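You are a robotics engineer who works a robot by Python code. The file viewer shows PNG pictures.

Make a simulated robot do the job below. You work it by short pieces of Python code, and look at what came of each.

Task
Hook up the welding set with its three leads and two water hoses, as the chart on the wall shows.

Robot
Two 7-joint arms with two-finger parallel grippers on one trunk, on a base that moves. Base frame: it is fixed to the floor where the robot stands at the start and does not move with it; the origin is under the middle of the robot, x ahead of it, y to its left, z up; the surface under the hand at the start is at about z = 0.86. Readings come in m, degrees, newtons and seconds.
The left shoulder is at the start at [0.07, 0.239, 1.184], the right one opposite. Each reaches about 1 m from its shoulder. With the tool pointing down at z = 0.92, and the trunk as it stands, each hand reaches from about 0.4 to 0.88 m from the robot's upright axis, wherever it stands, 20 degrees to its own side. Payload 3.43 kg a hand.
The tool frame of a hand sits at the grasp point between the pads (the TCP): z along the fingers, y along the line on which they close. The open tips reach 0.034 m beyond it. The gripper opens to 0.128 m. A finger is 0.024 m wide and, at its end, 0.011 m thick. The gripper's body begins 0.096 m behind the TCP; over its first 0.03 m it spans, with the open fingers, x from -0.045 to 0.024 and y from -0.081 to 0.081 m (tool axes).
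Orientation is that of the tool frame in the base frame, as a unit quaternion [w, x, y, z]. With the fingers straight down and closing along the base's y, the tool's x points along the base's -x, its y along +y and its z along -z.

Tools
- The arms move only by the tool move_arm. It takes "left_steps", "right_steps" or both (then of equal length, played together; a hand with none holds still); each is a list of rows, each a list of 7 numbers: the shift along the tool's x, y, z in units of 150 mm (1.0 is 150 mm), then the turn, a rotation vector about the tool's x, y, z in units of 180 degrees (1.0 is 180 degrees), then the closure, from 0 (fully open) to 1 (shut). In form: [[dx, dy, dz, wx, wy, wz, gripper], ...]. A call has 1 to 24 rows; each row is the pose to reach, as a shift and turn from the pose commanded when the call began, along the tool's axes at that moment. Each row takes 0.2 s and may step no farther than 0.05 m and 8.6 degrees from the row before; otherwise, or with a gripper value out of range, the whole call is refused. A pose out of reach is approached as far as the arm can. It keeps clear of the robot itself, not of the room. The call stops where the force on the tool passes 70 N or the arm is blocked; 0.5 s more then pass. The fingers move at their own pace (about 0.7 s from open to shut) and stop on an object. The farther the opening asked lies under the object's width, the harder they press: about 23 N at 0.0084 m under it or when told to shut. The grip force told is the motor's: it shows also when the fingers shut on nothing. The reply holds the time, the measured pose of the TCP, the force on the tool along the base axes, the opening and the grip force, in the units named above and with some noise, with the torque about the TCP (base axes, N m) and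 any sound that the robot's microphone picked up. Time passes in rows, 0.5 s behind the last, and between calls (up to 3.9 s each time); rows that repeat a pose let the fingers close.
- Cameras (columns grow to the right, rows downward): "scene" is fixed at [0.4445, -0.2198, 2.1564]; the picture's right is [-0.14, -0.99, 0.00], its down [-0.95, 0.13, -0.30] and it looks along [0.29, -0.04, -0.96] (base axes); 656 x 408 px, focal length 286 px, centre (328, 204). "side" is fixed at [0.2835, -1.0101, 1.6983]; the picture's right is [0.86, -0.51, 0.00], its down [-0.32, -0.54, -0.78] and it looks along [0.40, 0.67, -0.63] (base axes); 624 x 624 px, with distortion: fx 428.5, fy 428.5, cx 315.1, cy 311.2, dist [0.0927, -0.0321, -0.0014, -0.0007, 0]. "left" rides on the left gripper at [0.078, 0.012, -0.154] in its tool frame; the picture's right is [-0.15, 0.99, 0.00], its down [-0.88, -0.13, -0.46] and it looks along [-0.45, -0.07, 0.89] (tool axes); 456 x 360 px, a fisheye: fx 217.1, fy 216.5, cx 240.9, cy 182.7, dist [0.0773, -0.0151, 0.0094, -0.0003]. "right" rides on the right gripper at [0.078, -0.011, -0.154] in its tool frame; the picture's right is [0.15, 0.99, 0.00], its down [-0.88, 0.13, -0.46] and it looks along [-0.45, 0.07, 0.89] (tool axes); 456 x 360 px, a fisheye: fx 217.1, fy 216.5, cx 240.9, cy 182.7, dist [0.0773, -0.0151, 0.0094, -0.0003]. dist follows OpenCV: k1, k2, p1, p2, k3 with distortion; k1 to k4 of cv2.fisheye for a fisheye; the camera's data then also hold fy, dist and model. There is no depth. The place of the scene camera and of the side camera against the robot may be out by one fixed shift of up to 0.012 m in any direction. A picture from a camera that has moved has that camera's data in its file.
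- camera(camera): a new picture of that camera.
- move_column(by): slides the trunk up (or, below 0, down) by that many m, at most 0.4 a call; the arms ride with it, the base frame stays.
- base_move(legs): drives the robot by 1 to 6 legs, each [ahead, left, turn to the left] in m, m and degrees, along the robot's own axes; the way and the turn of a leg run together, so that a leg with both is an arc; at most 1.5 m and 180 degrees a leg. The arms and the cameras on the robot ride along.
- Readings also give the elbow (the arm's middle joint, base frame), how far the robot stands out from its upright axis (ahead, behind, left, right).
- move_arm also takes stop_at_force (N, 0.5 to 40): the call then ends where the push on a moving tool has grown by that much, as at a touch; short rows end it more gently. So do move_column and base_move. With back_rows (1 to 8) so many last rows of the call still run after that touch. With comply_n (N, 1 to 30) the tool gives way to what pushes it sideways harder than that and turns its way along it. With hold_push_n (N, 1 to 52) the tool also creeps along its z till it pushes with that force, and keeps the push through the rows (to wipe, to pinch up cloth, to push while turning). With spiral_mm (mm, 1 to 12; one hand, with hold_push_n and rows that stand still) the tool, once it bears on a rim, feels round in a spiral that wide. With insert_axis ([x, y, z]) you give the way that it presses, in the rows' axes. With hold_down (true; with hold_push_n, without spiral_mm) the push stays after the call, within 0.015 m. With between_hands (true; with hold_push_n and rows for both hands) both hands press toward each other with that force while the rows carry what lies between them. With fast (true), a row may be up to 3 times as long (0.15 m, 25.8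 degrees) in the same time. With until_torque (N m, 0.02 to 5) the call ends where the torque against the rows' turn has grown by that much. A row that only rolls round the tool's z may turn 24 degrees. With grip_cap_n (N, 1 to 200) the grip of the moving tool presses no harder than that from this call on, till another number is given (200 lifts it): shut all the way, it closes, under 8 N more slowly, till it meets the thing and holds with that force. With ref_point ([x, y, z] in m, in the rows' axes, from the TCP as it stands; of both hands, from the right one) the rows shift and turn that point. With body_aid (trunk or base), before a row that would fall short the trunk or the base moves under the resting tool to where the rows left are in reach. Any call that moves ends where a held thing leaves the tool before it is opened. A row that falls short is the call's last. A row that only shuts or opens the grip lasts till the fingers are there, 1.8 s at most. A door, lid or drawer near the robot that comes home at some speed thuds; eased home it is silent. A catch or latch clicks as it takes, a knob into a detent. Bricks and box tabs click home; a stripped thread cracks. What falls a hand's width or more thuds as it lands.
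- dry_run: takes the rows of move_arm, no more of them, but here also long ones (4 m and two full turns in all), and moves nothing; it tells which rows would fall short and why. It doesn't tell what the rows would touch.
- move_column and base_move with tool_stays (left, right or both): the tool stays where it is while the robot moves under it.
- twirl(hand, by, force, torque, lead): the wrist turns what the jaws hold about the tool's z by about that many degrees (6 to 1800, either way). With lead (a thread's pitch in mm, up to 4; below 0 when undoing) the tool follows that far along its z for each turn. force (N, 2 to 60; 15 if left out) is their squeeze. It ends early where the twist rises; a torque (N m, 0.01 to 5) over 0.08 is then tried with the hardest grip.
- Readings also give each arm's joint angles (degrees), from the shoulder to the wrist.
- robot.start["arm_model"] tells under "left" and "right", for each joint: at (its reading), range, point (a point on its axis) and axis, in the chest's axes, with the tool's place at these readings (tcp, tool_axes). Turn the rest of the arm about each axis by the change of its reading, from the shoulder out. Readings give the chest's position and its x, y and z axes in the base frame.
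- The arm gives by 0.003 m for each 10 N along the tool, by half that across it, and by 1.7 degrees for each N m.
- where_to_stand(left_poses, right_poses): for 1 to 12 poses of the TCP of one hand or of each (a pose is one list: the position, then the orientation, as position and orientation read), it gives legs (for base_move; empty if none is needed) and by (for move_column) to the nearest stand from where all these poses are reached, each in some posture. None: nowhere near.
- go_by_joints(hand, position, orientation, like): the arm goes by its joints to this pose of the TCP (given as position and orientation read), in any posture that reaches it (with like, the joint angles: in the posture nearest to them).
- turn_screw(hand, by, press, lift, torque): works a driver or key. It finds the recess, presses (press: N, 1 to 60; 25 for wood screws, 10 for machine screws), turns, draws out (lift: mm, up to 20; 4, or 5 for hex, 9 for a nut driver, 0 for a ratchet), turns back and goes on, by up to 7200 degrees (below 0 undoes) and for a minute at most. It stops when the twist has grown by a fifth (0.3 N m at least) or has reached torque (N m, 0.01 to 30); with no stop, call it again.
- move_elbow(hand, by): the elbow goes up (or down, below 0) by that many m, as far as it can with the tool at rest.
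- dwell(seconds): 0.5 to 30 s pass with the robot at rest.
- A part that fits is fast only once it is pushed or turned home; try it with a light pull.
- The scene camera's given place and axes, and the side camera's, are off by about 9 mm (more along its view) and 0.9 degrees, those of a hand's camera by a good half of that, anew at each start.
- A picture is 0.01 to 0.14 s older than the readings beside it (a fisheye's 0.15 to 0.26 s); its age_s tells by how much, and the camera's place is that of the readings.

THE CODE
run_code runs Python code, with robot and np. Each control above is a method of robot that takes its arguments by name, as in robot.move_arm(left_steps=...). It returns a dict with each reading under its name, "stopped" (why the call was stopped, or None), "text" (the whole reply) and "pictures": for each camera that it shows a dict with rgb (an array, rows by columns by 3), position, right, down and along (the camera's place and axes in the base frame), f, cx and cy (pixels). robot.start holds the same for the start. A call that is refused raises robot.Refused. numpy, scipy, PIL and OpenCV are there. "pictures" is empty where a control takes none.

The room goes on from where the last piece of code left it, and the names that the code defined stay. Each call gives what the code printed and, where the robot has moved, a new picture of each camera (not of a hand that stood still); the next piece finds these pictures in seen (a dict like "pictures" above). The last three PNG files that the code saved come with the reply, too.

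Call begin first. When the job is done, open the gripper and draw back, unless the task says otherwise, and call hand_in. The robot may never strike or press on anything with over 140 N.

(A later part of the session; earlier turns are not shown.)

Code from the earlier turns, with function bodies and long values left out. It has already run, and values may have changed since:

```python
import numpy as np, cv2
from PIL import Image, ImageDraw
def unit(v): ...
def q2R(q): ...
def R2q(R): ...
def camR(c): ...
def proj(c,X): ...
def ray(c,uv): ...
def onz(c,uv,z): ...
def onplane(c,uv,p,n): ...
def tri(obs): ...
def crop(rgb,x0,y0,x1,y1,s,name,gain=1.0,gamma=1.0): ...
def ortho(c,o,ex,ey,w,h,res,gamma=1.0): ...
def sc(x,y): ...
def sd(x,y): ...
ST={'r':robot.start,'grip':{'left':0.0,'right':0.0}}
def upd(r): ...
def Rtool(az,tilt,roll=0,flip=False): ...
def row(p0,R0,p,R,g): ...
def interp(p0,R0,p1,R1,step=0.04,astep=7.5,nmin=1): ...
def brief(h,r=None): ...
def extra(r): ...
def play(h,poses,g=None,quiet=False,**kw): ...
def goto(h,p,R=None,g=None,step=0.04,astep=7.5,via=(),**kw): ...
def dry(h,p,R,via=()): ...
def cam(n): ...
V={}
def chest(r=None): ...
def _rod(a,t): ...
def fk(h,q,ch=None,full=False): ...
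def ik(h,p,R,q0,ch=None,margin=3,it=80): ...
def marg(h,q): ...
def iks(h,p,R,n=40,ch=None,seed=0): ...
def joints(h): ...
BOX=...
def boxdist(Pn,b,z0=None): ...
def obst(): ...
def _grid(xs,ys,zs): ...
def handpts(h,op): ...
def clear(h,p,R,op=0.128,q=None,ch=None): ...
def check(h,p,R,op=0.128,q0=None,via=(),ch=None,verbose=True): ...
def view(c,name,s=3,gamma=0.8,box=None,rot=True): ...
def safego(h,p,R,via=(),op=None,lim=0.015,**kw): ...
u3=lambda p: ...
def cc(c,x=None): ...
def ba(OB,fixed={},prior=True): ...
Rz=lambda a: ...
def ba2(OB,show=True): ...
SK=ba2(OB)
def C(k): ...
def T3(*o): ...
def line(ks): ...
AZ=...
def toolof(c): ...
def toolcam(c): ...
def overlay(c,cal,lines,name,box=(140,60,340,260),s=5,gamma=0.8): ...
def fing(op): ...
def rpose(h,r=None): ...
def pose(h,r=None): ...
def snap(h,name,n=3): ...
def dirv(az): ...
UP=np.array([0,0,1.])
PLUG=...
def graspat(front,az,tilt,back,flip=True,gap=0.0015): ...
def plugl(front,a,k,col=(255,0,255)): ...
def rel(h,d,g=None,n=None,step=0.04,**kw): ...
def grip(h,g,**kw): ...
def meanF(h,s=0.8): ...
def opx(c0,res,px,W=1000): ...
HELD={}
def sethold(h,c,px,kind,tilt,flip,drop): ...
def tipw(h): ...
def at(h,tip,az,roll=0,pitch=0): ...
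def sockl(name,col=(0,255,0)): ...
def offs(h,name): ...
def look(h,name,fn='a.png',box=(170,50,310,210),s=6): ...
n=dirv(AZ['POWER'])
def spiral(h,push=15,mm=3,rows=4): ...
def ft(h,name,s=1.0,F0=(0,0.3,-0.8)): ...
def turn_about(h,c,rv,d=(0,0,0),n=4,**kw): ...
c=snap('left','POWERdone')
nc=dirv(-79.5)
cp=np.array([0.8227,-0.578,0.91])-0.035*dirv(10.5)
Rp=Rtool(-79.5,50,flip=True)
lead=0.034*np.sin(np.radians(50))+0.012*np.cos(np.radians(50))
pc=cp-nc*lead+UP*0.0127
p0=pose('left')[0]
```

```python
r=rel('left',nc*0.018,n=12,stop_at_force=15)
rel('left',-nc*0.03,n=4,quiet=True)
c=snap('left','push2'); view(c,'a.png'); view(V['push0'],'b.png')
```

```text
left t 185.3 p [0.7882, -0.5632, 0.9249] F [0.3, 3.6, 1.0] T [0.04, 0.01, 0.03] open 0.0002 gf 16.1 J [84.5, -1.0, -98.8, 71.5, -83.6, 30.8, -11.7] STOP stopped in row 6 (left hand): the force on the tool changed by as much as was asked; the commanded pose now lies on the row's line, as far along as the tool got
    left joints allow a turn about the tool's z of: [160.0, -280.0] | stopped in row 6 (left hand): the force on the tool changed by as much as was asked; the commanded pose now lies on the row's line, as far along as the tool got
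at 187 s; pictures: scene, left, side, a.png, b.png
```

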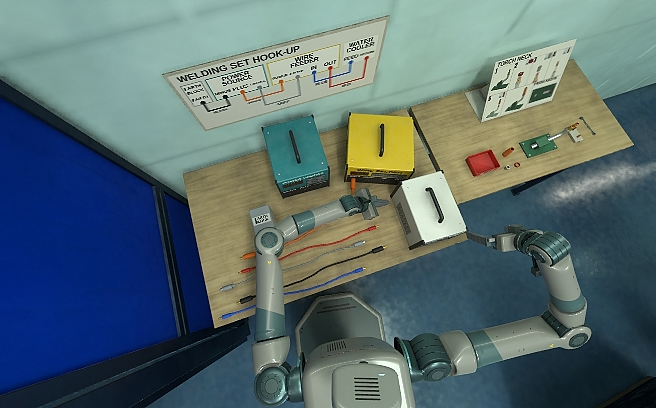

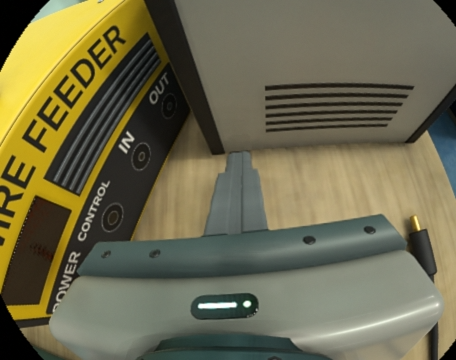

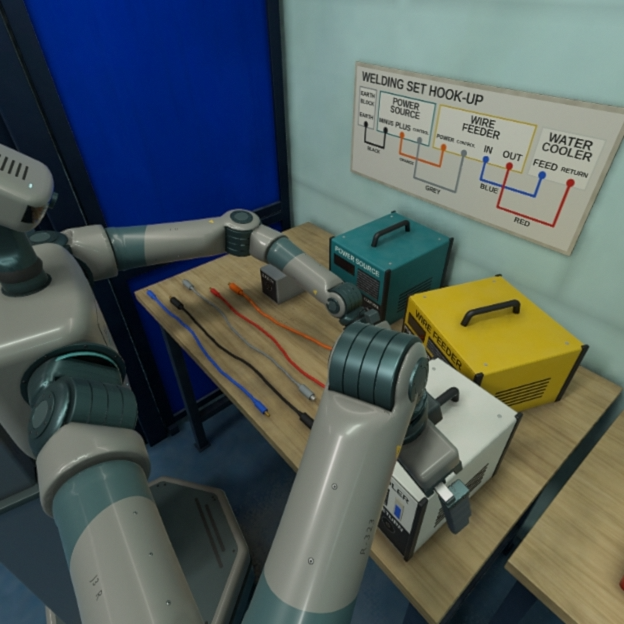

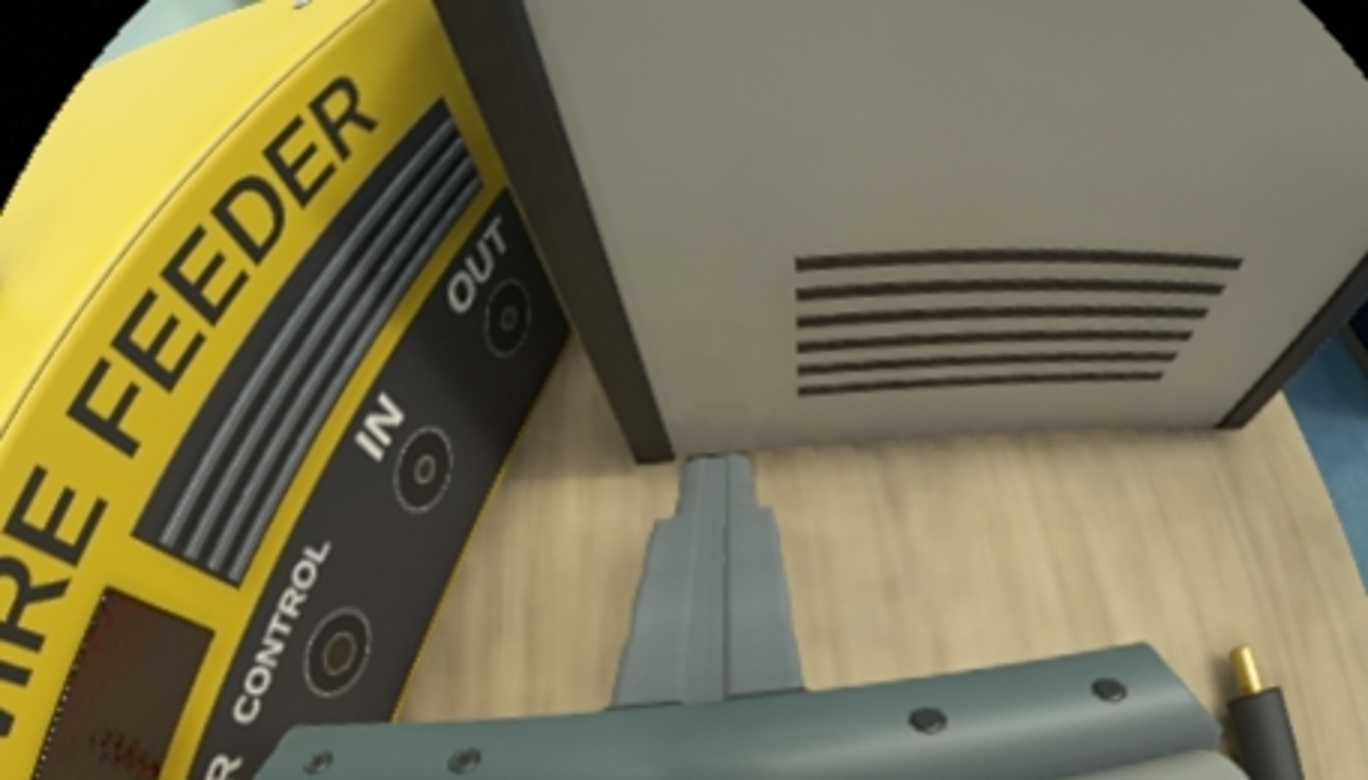

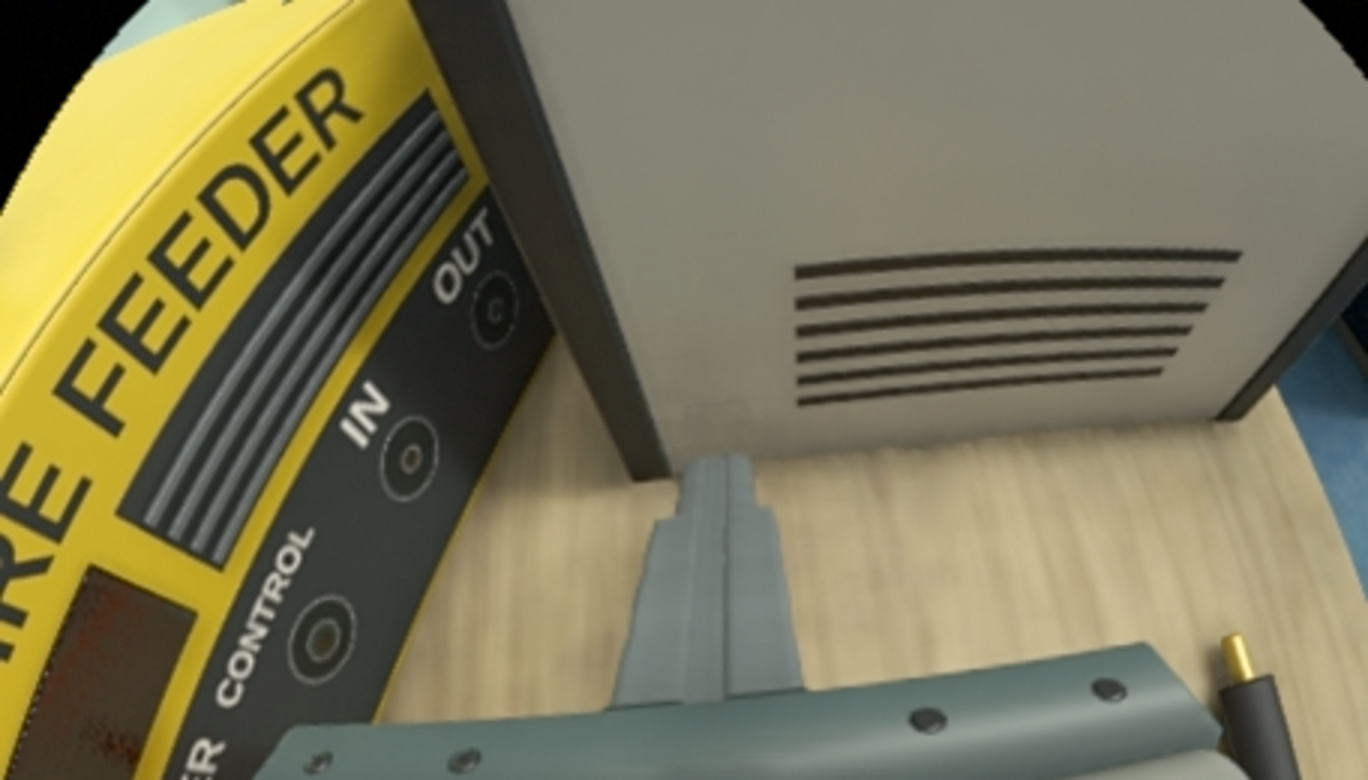

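```python
def coolerpose(k,a,b):
    A=onz(C(k),u3(a),0.8625); B=onz(C(k),u3(b),0.8625); d=A-B; az=np.degrees(np.arctan2(d[1],d[0])); n=dirv(az); l=np.cross(UP,n)
    ctr=A-n*0.134-l*0.096; print(k,'corner',A,'front',B,'len',round(np.linalg.norm(d),4),'az',round(az,1),'centre',ctr); return ctr,az
c0,a0=coolerpose('push0',(633,482),(1237,421)); c2,a2=coolerpose('push2',(636,464),(1239,429)); print(c2-c0,a2-a0)
coolerpose('pl1',(516,284),(1106,223))
TE=[onz(C(k),u3(p),0.8625) for k,p in(('wc2',(291,327)),('wc2',(700,308)),('wc2',(1200,352)),('wc3',(367,273)),('wc3',(800,435)),('pl1',(1144,176)),('pl1',(1270,600)),('wc3',(368,500)))]
print(np.array(TE))
```

```text
push0 corner [ 0.8234 -0.5786  0.8625] front [ 0.5576 -0.6265  0.8625] len 0.2701 az 10.2 centre [ 0.7085 -0.6968  0.8625]
push2 corner [ 0.8314 -0.5912  0.8625] front [ 0.5638 -0.6272  0.8625] len 0.27 az 7.7 centre [ 0.7114 -0.7042  0.8625]
[ 0.0029 -0.0074  0.    ] -2.5632258676313473
pl1 corner [ 0.8248 -0.5774  0.8625] front [ 0.5573 -0.6256  0.8625] len 0.2718 az 10.2 centre [ 0.7099 -0.6957  0.8625]
[[ 0.5685 -0.9036  0.8625]
 [ 0.5341 -0.728   0.8625]
 [ 0.4993 -0.5496  0.8625]
 [ 0.5709 -0.9073  0.8625]
 [ 0.5443 -0.6995  0.8625]
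 [ 0.5306 -0.6594  0.8625]
 [ 0.4874 -0.4553  0.8625]
 [ 0.7263 -0.8795  0.8625]]
at 187 s; pictures: none, as the robot has not moved
```

```python
def setcooler(ctr,az):
    n=dirv(az); f=ctr-n*0.135; BOX['wc']=(f[0],f[1],az,0.192,0.270,1.055)
    corner=ctr+n*0.134+np.cross(UP,n)*0.096; d=corner-SK['OUT']; no=dirv(AZ['OUT'])
    print('shift from start',(ctr-c0)[:2],round(np.linalg.norm((ctr-c0)[:2]),4),'turn',round(az-a0,1),'| corner out',round(-d@no,4),'left',round(d@np.cross(UP,no),4))
setcooler(c2,a2)
Rp=Rtool(-74,50,flip=True); ncs=dirv(a2-90)
cp=np.array([0.8314,-0.5912,0.91])-0.033*dirv(a2); pc=cp-dirv(-74)*lead+UP*0.0127-ncs*0.002
safego('left',pc-ncs*0.008,Rp,op=0.0,lim=0.003,step=0.01)
r=rel('left',dirv(-84)*0.048,n=24)
rel('left',-dirv(-84)*0.03,n=4,quiet=True)
c=snap('left','push3'); view(c,'a.png')
```

```text
shift from start [ 0.0029 -0.0074] 0.008 turn -2.6 | corner out 0.0524 left 0.0253
ok [  87.   -0. -103.   75.  -93.   26.    3.] {'fing': ('wc', 0.007), 'body': ('wf', 0.057), 'cam': ('wc', 0.093), 'wrist': ('wf', 0.109), 'fore': ('ps', 0.123), 'upper': ('eb', 0.14)}
left t 188.4 p [0.7851, -0.5529, 0.9215] F [0.1, 0.4, 1.0] T [0.0, -0.02, -0.01] open 0.0002 gf 16.3 J [87.1, 0.4, -103.7, 77.0, -95.2, 25.8, 6.6]  
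    left joints allow a turn about the tool's z of: [170.0, -170.0]
left t 193.8 p [0.7954, -0.5883, 0.9272] F [0.5, 24.2, 8.0] T [0.03, -0.02, 0.02] open 0.0002 gf 16.5 J [86.1, -5.4, -101.9, 68.7, -91.6, 28.1, 2.0]  
    left joints allow a turn about the tool's z of: [170.0, -170.0]
at 196 s; pictures: scene, left, side, a.png
```

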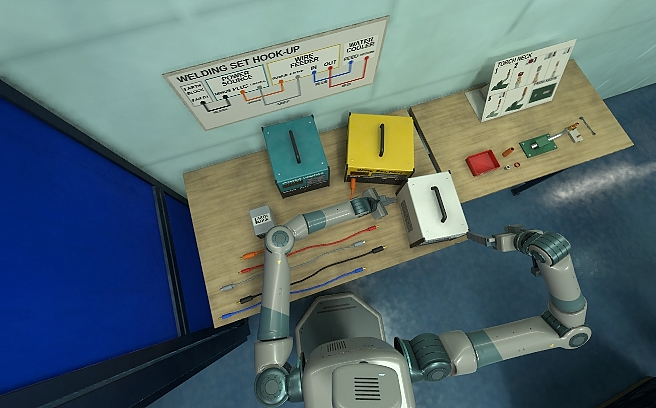

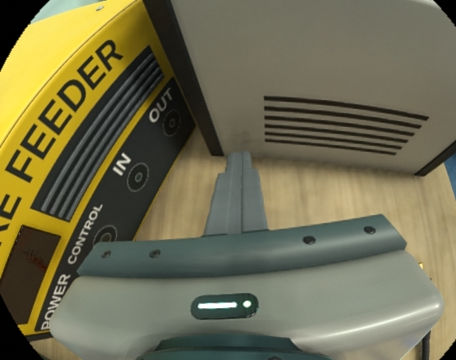

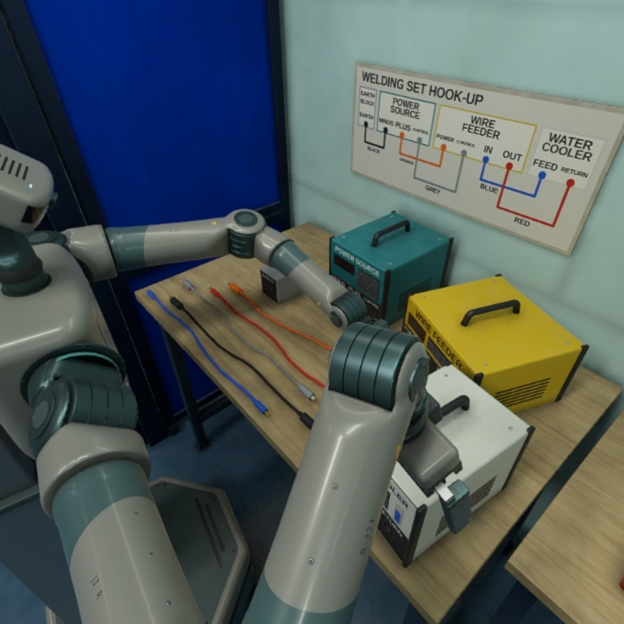

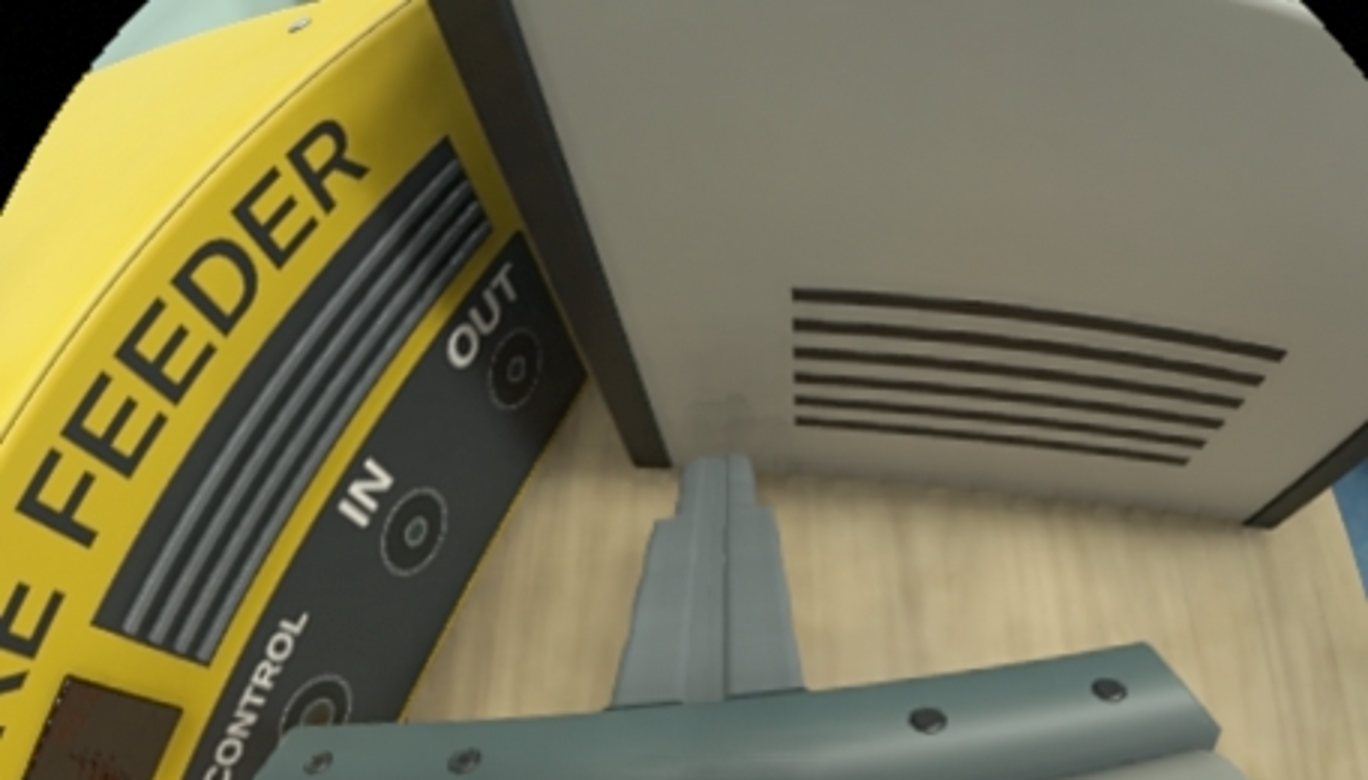

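```python
c3,a3=coolerpose('push3',(633,466),(1269,529)); setcooler(c3,a3)
print(proj(C('push3'),[SK['OUT'],SK['IN']])*3+1)
```

```text
push3 corner [ 0.8409 -0.6203  0.8625] front [ 0.5704 -0.633   0.8625] len 0.2709 az 2.7 centre [ 0.7116 -0.7225  0.8625]
shift from start [ 0.0031 -0.0257] 0.0259 turn -7.5 | corner out 0.0368 left -0.0011
[[514.0368 372.3074]
 [413.1864 533.0668]]
at 196 s; pictures: none, as the robot has not moved
```

```python
rel('left',dirv(-84)*0.016,n=4,quiet=True)
r=rel('left',dirv(-95)*0.043,n=22)
rel('left',-dirv(-90)*0.03,n=4,quiet=True)
c=snap('left','push4'); view(c,'a.png')
```

```text
left t 201.9 p [0.795, -0.6133, 0.9262] F [6.2, 26.3, 7.9] T [0.11, -0.06, 0.22] open 0.0002 gf 16.2 J [86.2, -9.2, -102.7, 64.8, -91.0, 27.7, 2.7]  
    left joints allow a turn about the tool's z of: [170.0, -170.0]
at 204 s; pictures: scene, left, side, a.png
```

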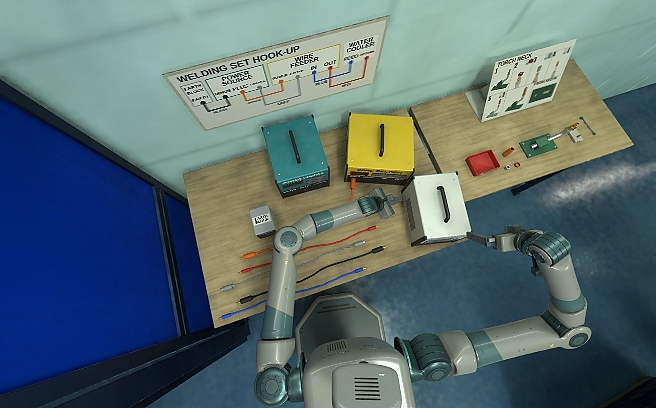

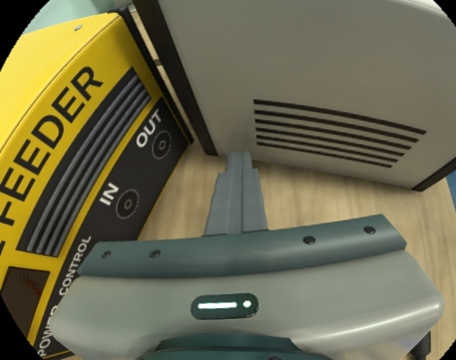

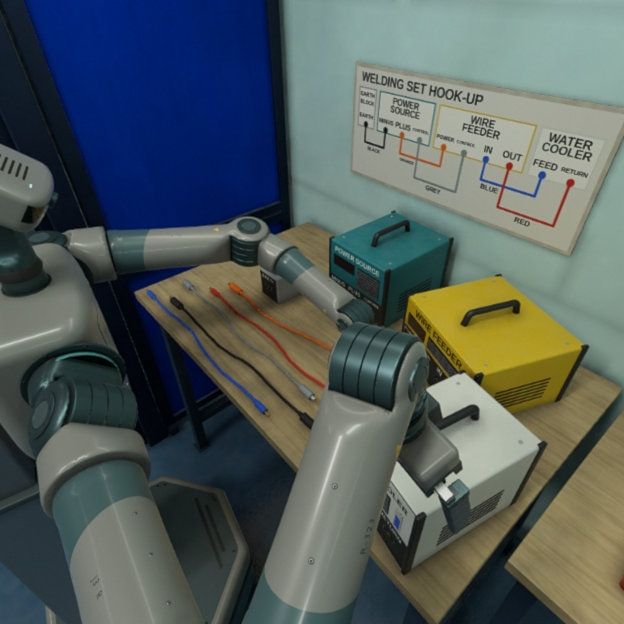

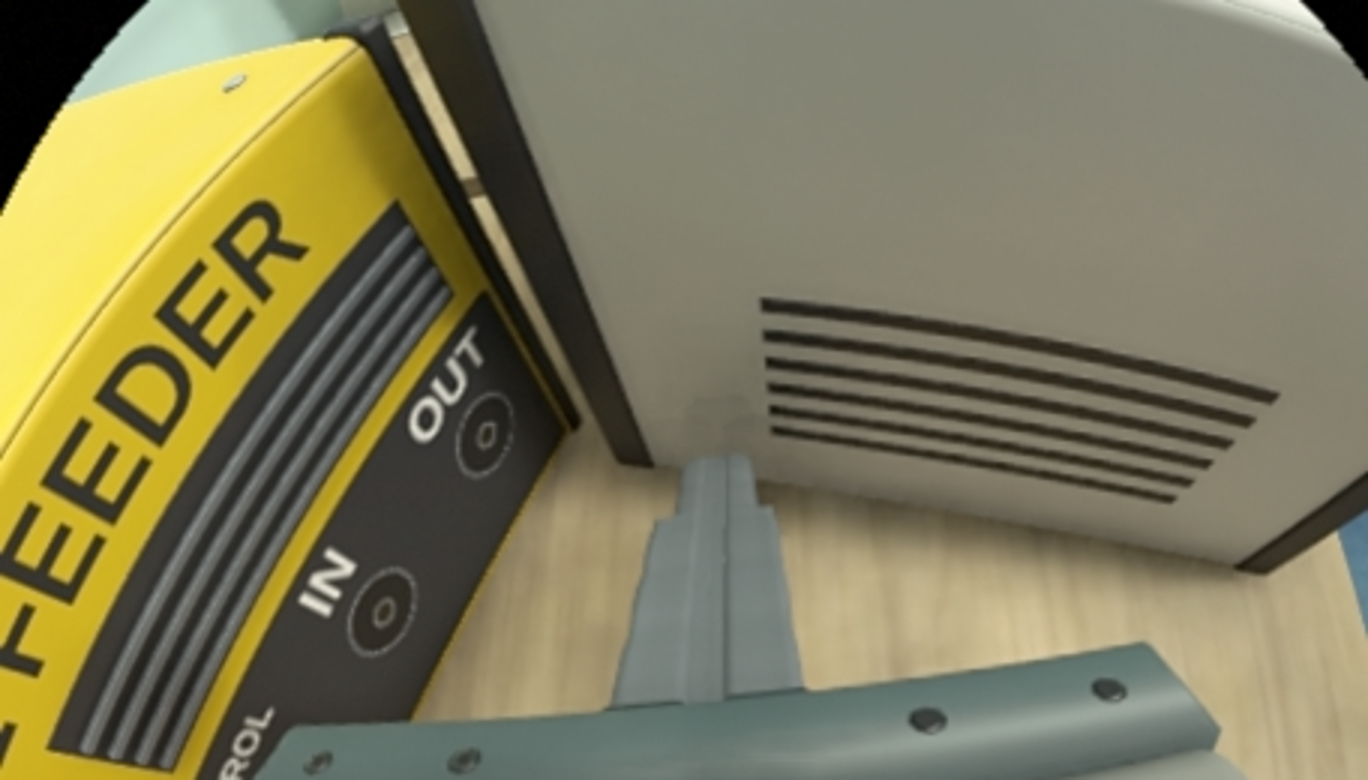

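```python
c4,a4=coolerpose('push4',(618,463),(1264,574)); setcooler(c4,a4)
print(proj(C('push4'),[SK['OUT'],SK['IN']])*3+1)
n_=dirv(a4); l_=np.cross(UP,n_)
cs=[c4+n_*a*0.135+l_*b*0.096 for a in(-1,1) for b in(1,-1)]
e0=np.array([0.5697,-0.9055,0.8625]); eu=dirv(10.4); ev=np.cross(UP,eu)
print([((p-e0)@eu).round(3) for p in cs],[((p-e0)@ev).round(3) for p in cs])
```

```text
push4 corner [ 0.8463 -0.6491  0.8625] front [ 0.5751 -0.6398  0.8625] len 0.2713 az -2.0 centre [ 0.7091 -0.7404  0.8625]
shift from start [ 0.0005 -0.0436] 0.0436 turn -12.2 | corner out 0.0254 left -0.028
[[483.9304 436.4976]
 [381.3149 610.9838]]
[np.float64(0.056), np.float64(0.014), np.float64(0.319), np.float64(0.278)] [np.float64(0.26), np.float64(0.072), np.float64(0.202), np.float64(0.015)]
at 204 s; pictures: none, as the robot has not moved
```

```python
def above(h,front,az,kind,back,hgt=0.03,tilt=35,via=(),g=0.72,name='pk',**kw):
    pg,Rg=graspat(front,az,tilt,back,gap=0.0003)
    safego(h,pg+UP*hgt,Rg,via=via,op=0.04,g=g,**kw); c=snap(h,name)
    z=0.862+PLUG[kind]['r']; o=np.array([front[0],front[1],z])-dirv(az)*0.015
    im=ortho(cc(c),o,-np.cross(UP,dirv(az)),-dirv(az),0.1,0.1,0.0001,gamma=0.8); im=Image.fromarray(im); d=ImageDraw.Draw(im)
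    for k in range(0,1001,100):
        d.line([(k,0),(k,12)],fill=(255,255,255)); d.line([(0,k),(12,k)],fill=(255,255,255))
    im.save('a.png'); ST['ortho']=(o,az); return c
def fromortho(tip,rear,kind):
    o,az=ST['ortho']; f=lambda p:o-np.cross(UP,dirv(az))*(p[0]-500)*1e-4-dirv(az)*(p[1]-500)*1e-4
    t,r=f(tip),f(rear); a=np.degrees(np.arctan2(*(t-r)[[1,0]])); m=PLUG[kind]
    front=(t-dirv(a)*m['pl']+r+dirv(a)*m['L'])/2; print('len',np.linalg.norm(t-r).round(4),'az',round(a,1),'front',front); return front,a
tip=opx([0.70,-0.47,0.8695],0.0002,(692,546)); rear=opx([0.70,-0.47,0.8695],0.0002,(445,591))
az=np.degrees(np.arctan2(*(tip-rear)[[1,0]])); front=rear+dirv(az)*0.034
above('left',front,az,'hose',0.015,via=[([0.76,-0.52,0.96],Rtool(-78,42,flip=True))]);
```

```text
ok [  97.    8. -109.  100.  -96.   37.   17.] {'fing': ('wc', 0.022), 'body': ('wf', 0.055), 'cam': ('wc', 0.105), 'wrist': ('wf', 0.11), 'fore': ('wf', 0.13), 'upper': ('eb', 0.16)}
left t 205.7 p [0.6795, -0.4599, 0.9239] F [0.1, -0.1, 0.3] T [-0.02, 0.04, 0.03] open 0.0359 gf 0.1 J [96.6, 8.1, -109.1, 101.0, -98.3, 37.1, 18.8]  
    left joints allow a turn about the tool's z of: [190.0, -160.0]
at 206 s; pictures: scene, left, side, a.png
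```

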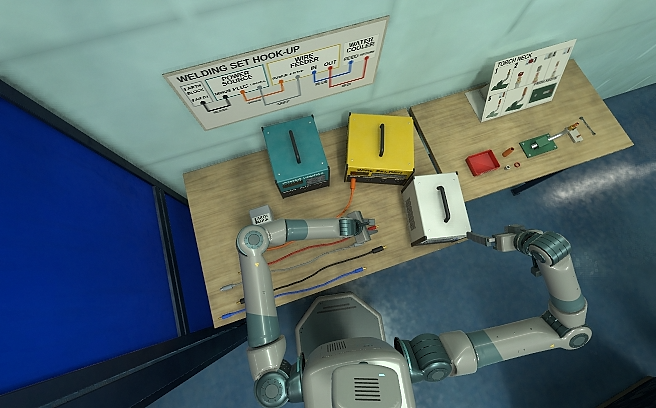

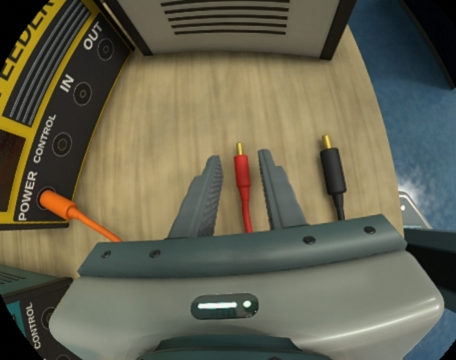

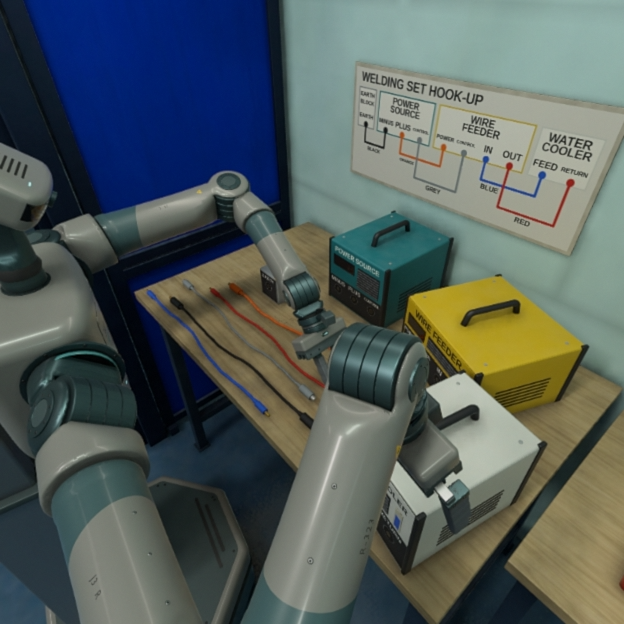

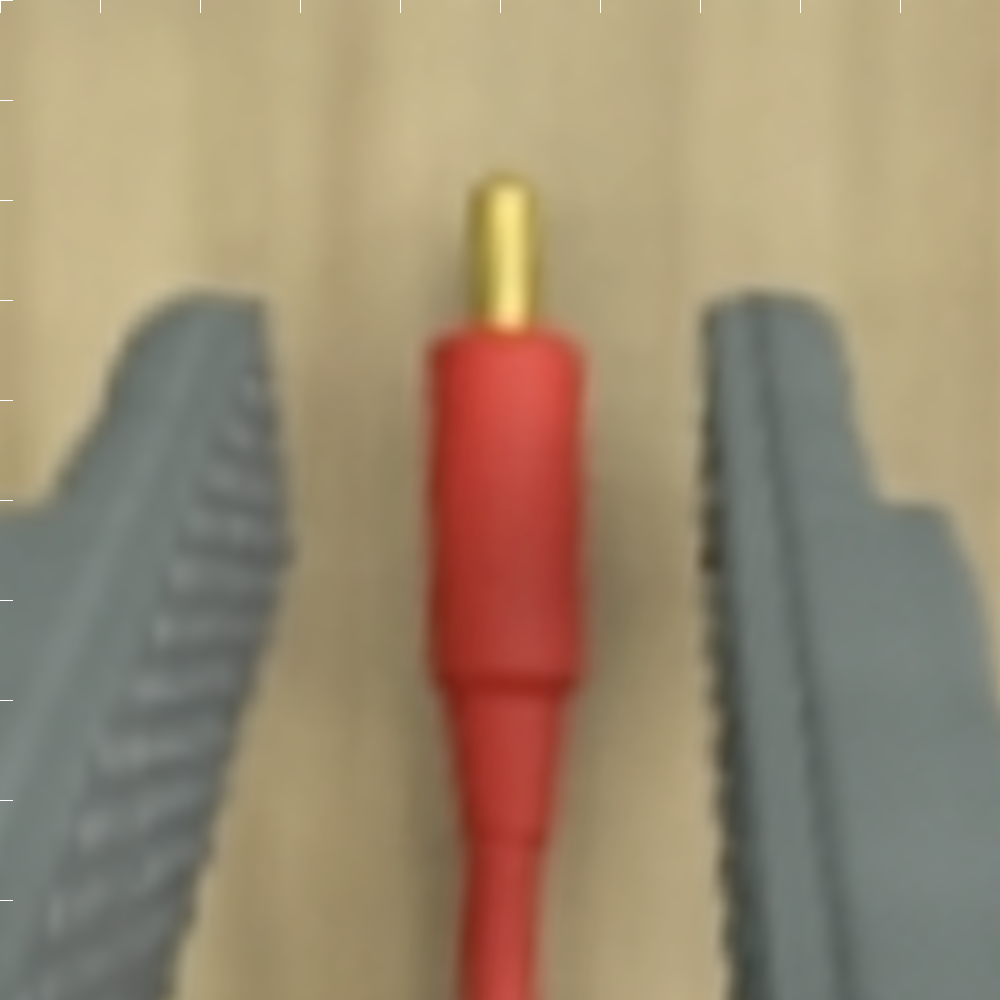

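```python
PLUG['hose']=dict(L=0.035,r=0.0076,pl=0.016,pr=0.0032)
def zboth(h): return (pose(h)[0][2]+rpose(h)[0][2])/2
def pick(h,front,az,kind,back,tilt=35,lift=0.04):
    pg,Rg=graspat(front,az,tilt,back,gap=0.0003)
    goto(h,pg+UP*0.006,Rg,step=0.008,quiet=True); z1=zboth(h)
    r=rel(h,[0,0,-0.011],n=11,stop_at_force=2.5,quiet=True); z2=zboth(h); F=meanF(h,0.5); print('touch z-pg',round(z2-pg[2],4),F)
    rel(h,[0,0,0.0015],quiet=True); z3=zboth(h)
    grip(h,1.0,quiet=True); z4=zboth(h); c=snap(h,'g1'); print('opening',c['op'],'F',ST['r'][h+'_mean force'],'z',round(z3,4),round(z4,4),'planned',round(pg[2],4))
    rel(h,[0,0,lift],step=0.01,quiet=True); c2=snap(h,'g2'); ST['F0']=np.array(ST['r'][h+'_mean force']); print('F',ST['F0'])
    box=(190,100,290,240)
    a=crop(c['rgb'],*box,6,None); b=crop(c2['rgb'],*box,6,None)
    im=Image.new('RGB',(1200,840)); im.paste(a,(0,0)); im.paste(b,(600,0)); im.save('a.png')
    ST['drop']=(z3+z4+z2+0.0015)/3-0.862-PLUG[kind]['r']; print('drop',ST['drop'])
def px6(x,y): return (190+(x-600+.5)/6-.5,100+(y+.5)/6-.5)
front,az=fromortho((505,178),(508,690),'hose')
pick('left',front,az,'hose',0.0155)
```

```text
len 0.0512 az -79.3 front [ 0.6875 -0.4936  0.8695]
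left t 210.3 p [0.6808, -0.4582, 0.8962] F [-0.2, 0.2, 0.3] T [-0.02, 0.03, 0.0] open 0.0359 gf 0.0 J [95.1, 7.9, -111.0, 100.3, -100.3, 35.4, 19.3] STOP stopped in row 11 (left hand): the force on the tool changed by as much as was asked; the commanded pose now lies on the row's line, as far along as the tool got
    left joints allow a turn about the tool's z of: [190.0, -160.0] | stopped in row 11 (left hand): the force on the tool changed by as much as was asked; the commanded pose now lies on the row's line, as far along as the tool got
touch z-pg -0.0011 [ 0.08 -0.17  0.94]
opening 0.0137 F [-0.52, -0.03, 0.61] z 0.8957 0.8959 planned 0.8965
F [ 0.03  0.44 -0.48]
drop 0.02661444036226662
at 214 s; pictures: scene, left, side, a.png
```

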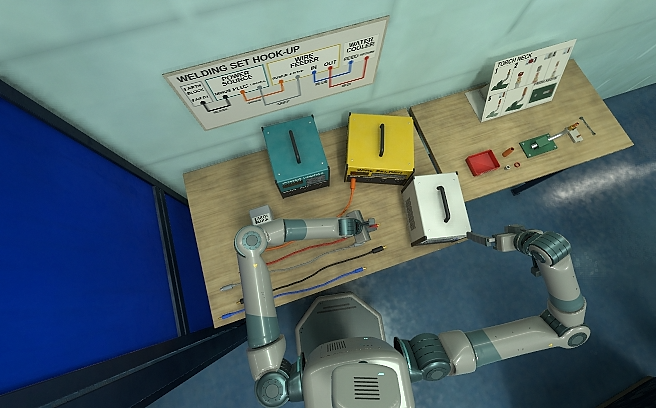

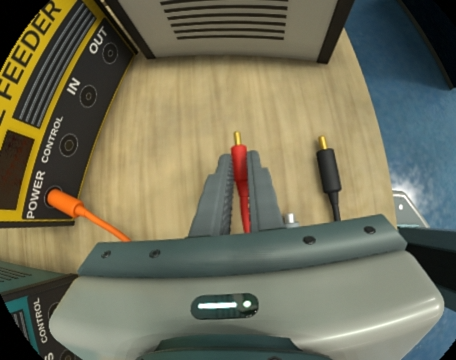

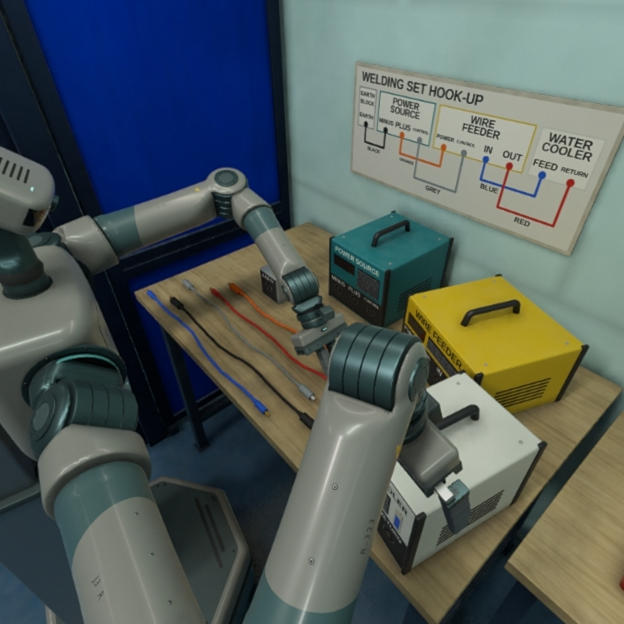

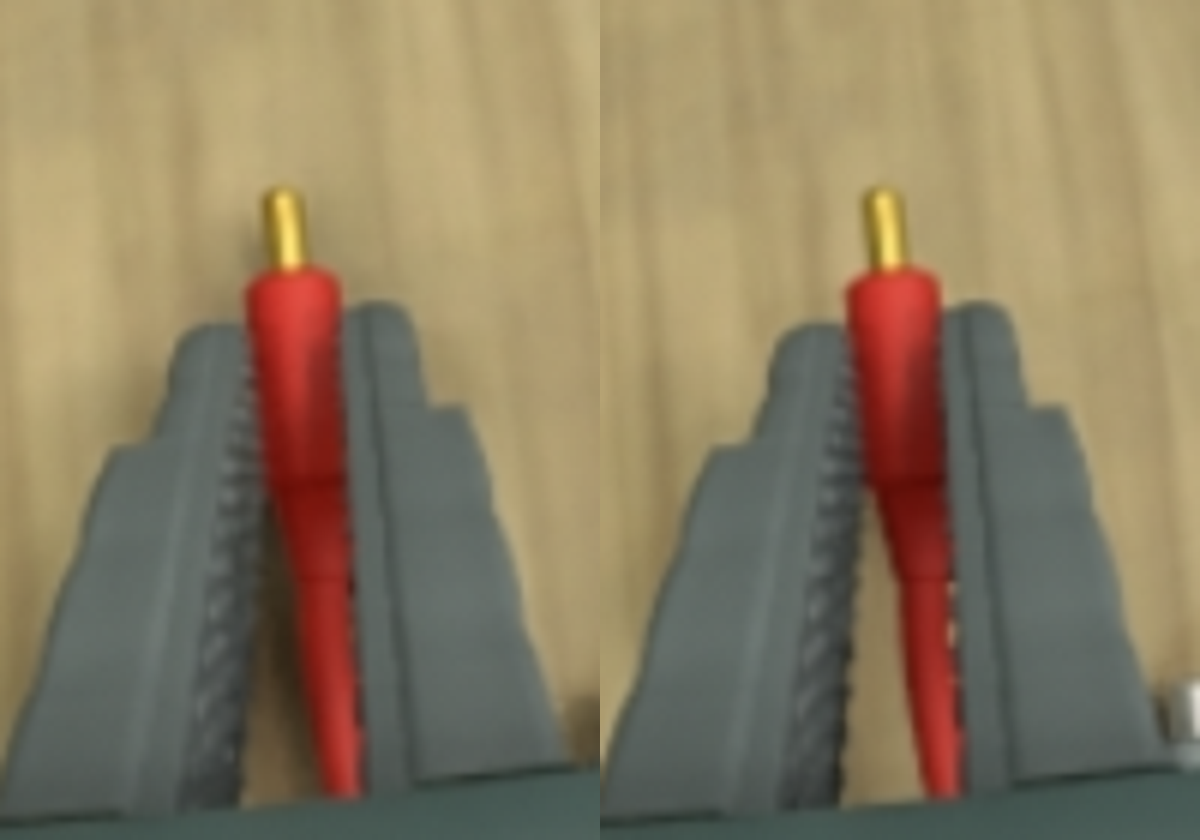

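```python
sethold('left',V['g2'],px6(882,193),'hose',35,True,ST['drop'])
n=dirv(AZ['OUT']); l=np.cross(UP,n)
for roll in(-25,-32,-40):
    p1,R1=at('left',SK['OUT']-n*0.06+l*0.03,AZ['OUT']-10,roll); p2,R2=at('left',SK['OUT']-n*0.012,AZ['OUT'],roll); p3,R3=at('left',SK['OUT']+n*0.016,AZ['OUT'],roll)
    print(roll); check('left',p3,R3,0.02,via=[(p1,R1),(p2,R2)]); print(clear('left',p3,R3,0.02))
    dry('left',p3,R3,via=[(p1,R1),(p2,R2)])
```

```text
tip in tool [0.0266 0.0009 0.0511] ahead of TCP 0.051131226999327546
-25
ok [  87.  -17.  -99.   55. -113.   46.   80.] {'fing': ('wf', 0.003), 'body': ('wc', 0.008), 'cam': ('wf', 0.059), 'wrist': ('wc', 0.07), 'fore': ('wc', 0.099), 'upper': ('eb', 0.172)}
{'fing': ('wf', 0.003), 'body': ('wc', 0.008), 'cam': ('wf', 0.059), 'wrist': ('wc', 0.07)}
6 rows: every row is in reach
-32
ok [  85.  -14.  -98.   59. -116.   41.   83.] {'fing': ('wf', 0.003), 'body': ('wc', 0.021), 'cam': ('wf', 0.049), 'wrist': ('wf', 0.086), 'fore': ('wc', 0.117), 'upper': ('eb', 0.149)}
{'fing': ('wf', 0.003), 'body': ('wc', 0.021), 'cam': ('wf', 0.049), 'wrist': ('wf', 0.086)}
6 rows: every row is in reach
-40
ok [  82.  -10.  -95.   62. -118.   36.   86.] {'fing': ('wf', 0.003), 'body': ('wc', 0.036), 'cam': ('wf', 0.039), 'wrist': ('wf', 0.084), 'fore': ('wf', 0.115), 'upper': ('eb', 0.125)}
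{'fing': ('wf', 0.003), 'body': ('wc', 0.036), 'cam': ('wf', 0.039), 'wrist': ('wf', 0.084)}
6 rows: every row is in reach
at 214 s; pictures: scene, side
```

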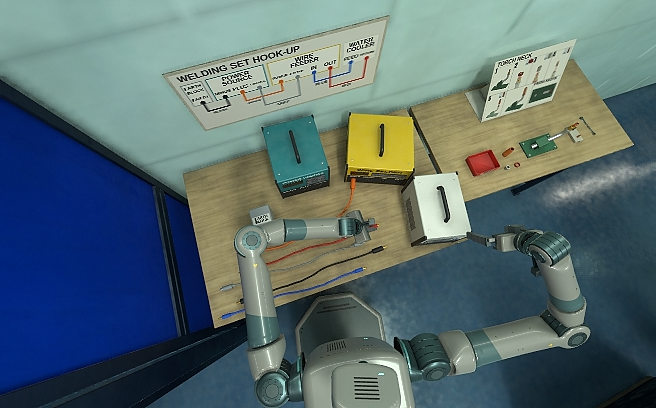

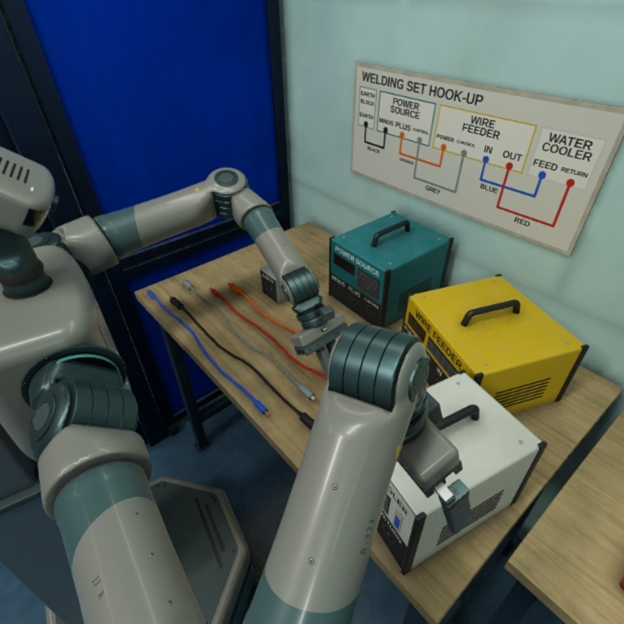

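```python
ROLL={'OUT':-35}
p1,R1=at('left',SK['OUT']-n*0.06+l*0.03,AZ['OUT']-10,-35); p2,R2=at('left',SK['OUT']-n*0.012,AZ['OUT'],-35)
safego('left',p2,R2,via=[(p1,R1)],step=0.012,astep=5,lim=0.005)
look('left','OUT',box=(180,80,300,200),s=7);
```

```text
ok [  84.  -10.  -97.   68. -123.   42.   92.] {'fing': ('wc', 0.013), 'body': ('wc', 0.031), 'cam': ('wf', 0.069), 'wrist': ('wc', 0.1), 'fore': ('wc', 0.13), 'upper': ('eb', 0.14)}
left t 219.1 p [0.8224, -0.5979, 0.9321] F [-0.2, -0.3, -0.2] T [0.0, -0.07, -0.03] open 0.0137 gf 23.2 J [84.5, -9.0, -96.6, 69.7, -124.2, 42.1, 93.4]  
    left joints allow a turn about the tool's z of: [310.0, -110.0]
mean F [-0.01, -0.24, -0.11]
OUT tip in/left/up mm [-8.6  1.8 -2.7] yaw/pitch -0.1 0.4
at 220 s; pictures: scene, left, side, a.png
```

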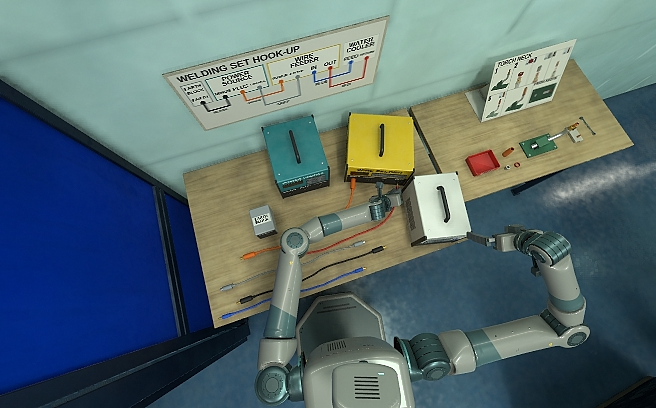

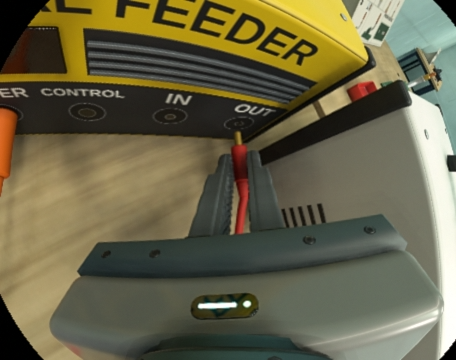

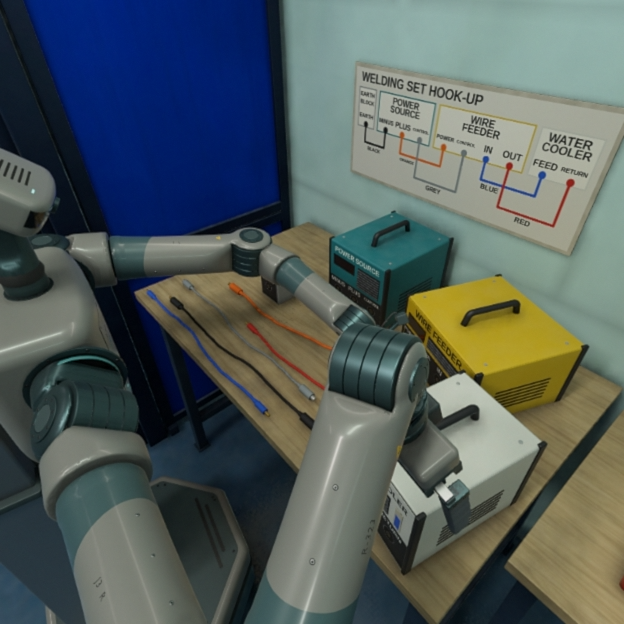

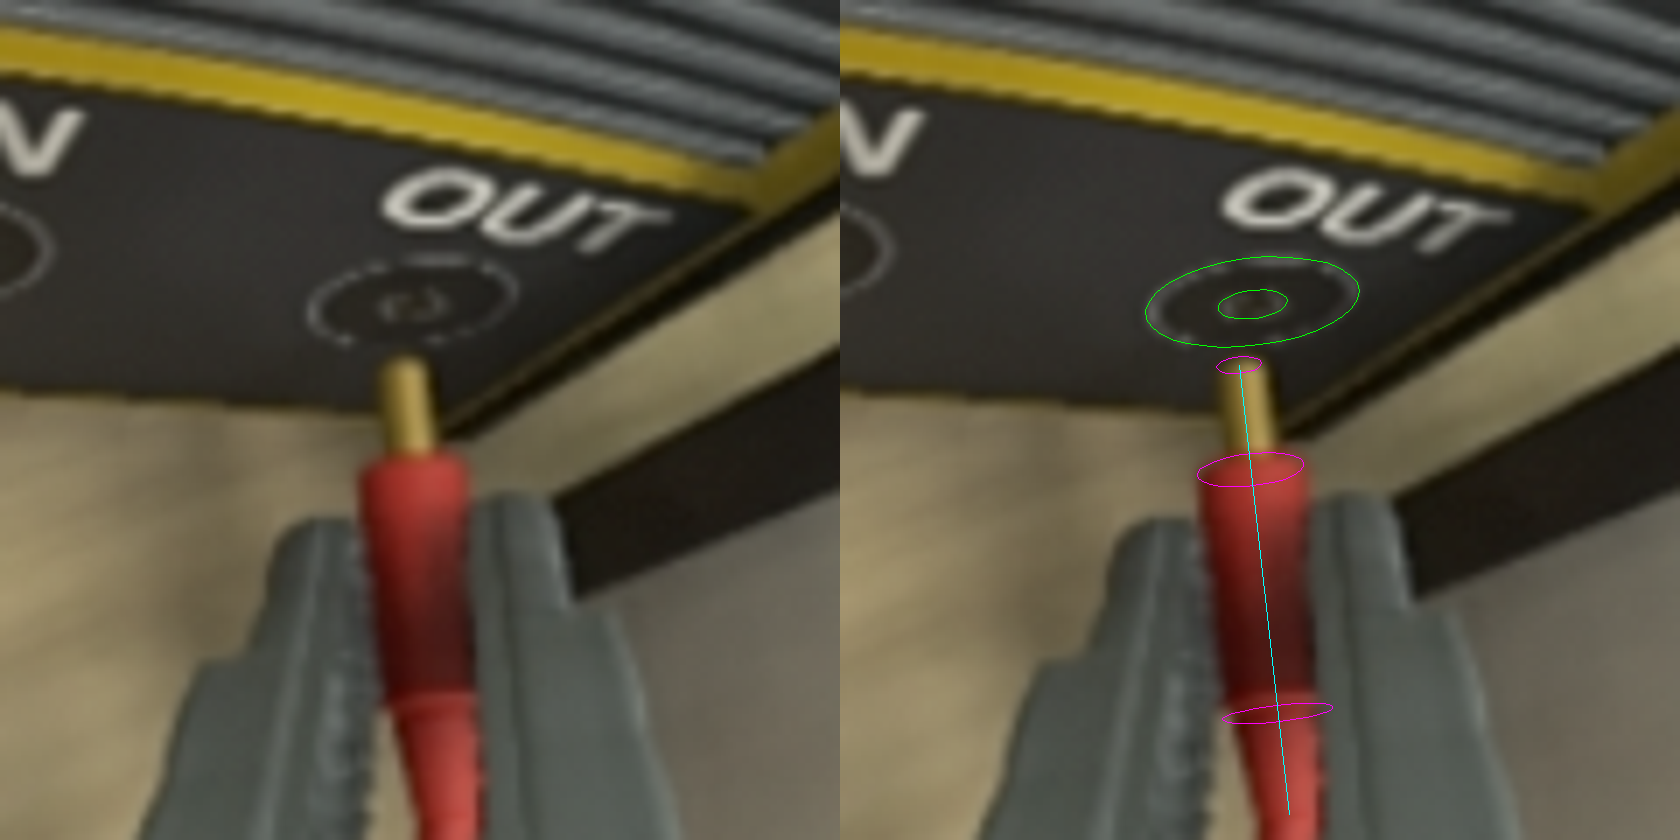

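```python
HELD['left']['tip']=HELD['left']['tip']+np.array([0,0.0005,0])
rel('left',-l*0.0014+UP*0.0024+n*0.003,quiet=True); offs('left','OUT')
r=rel('left',n*0.018,n=18,stop_at_force=5); look('left','OUT',box=(180,80,300,200),s=7);
```

```text
OUT tip in/left/up mm [-5.6 -0.7  0.3] yaw/pitch -0.1 0.5
left t 224.6 p [0.8362, -0.6017, 0.9352] F [-0.6, -1.1, 0.8] T [-0.02, -0.01, -0.12] open 0.0137 gf 22.8 J [84.5, -10.2, -95.9, 65.2, -119.9, 40.8, 88.1] STOP stopped in row 17 (left hand): the force on the tool changed by as much as was asked; the commanded pose now lies on the row's line, as far along as the tool got
    left joints allow a turn about the tool's z of: [290.0, -110.0] | stopped in row 17 (left hand): the force on the tool changed by as much as was asked; the commanded pose now lies on the row's line, as far along as the tool got
mean F [0.29, -1.99, 0.45]
OUT tip in/left/up mm [ 5.3 -0.6  1. ] yaw/pitch -0.2 0.2
at 225 s; pictures: scene, left, side, a.png
```

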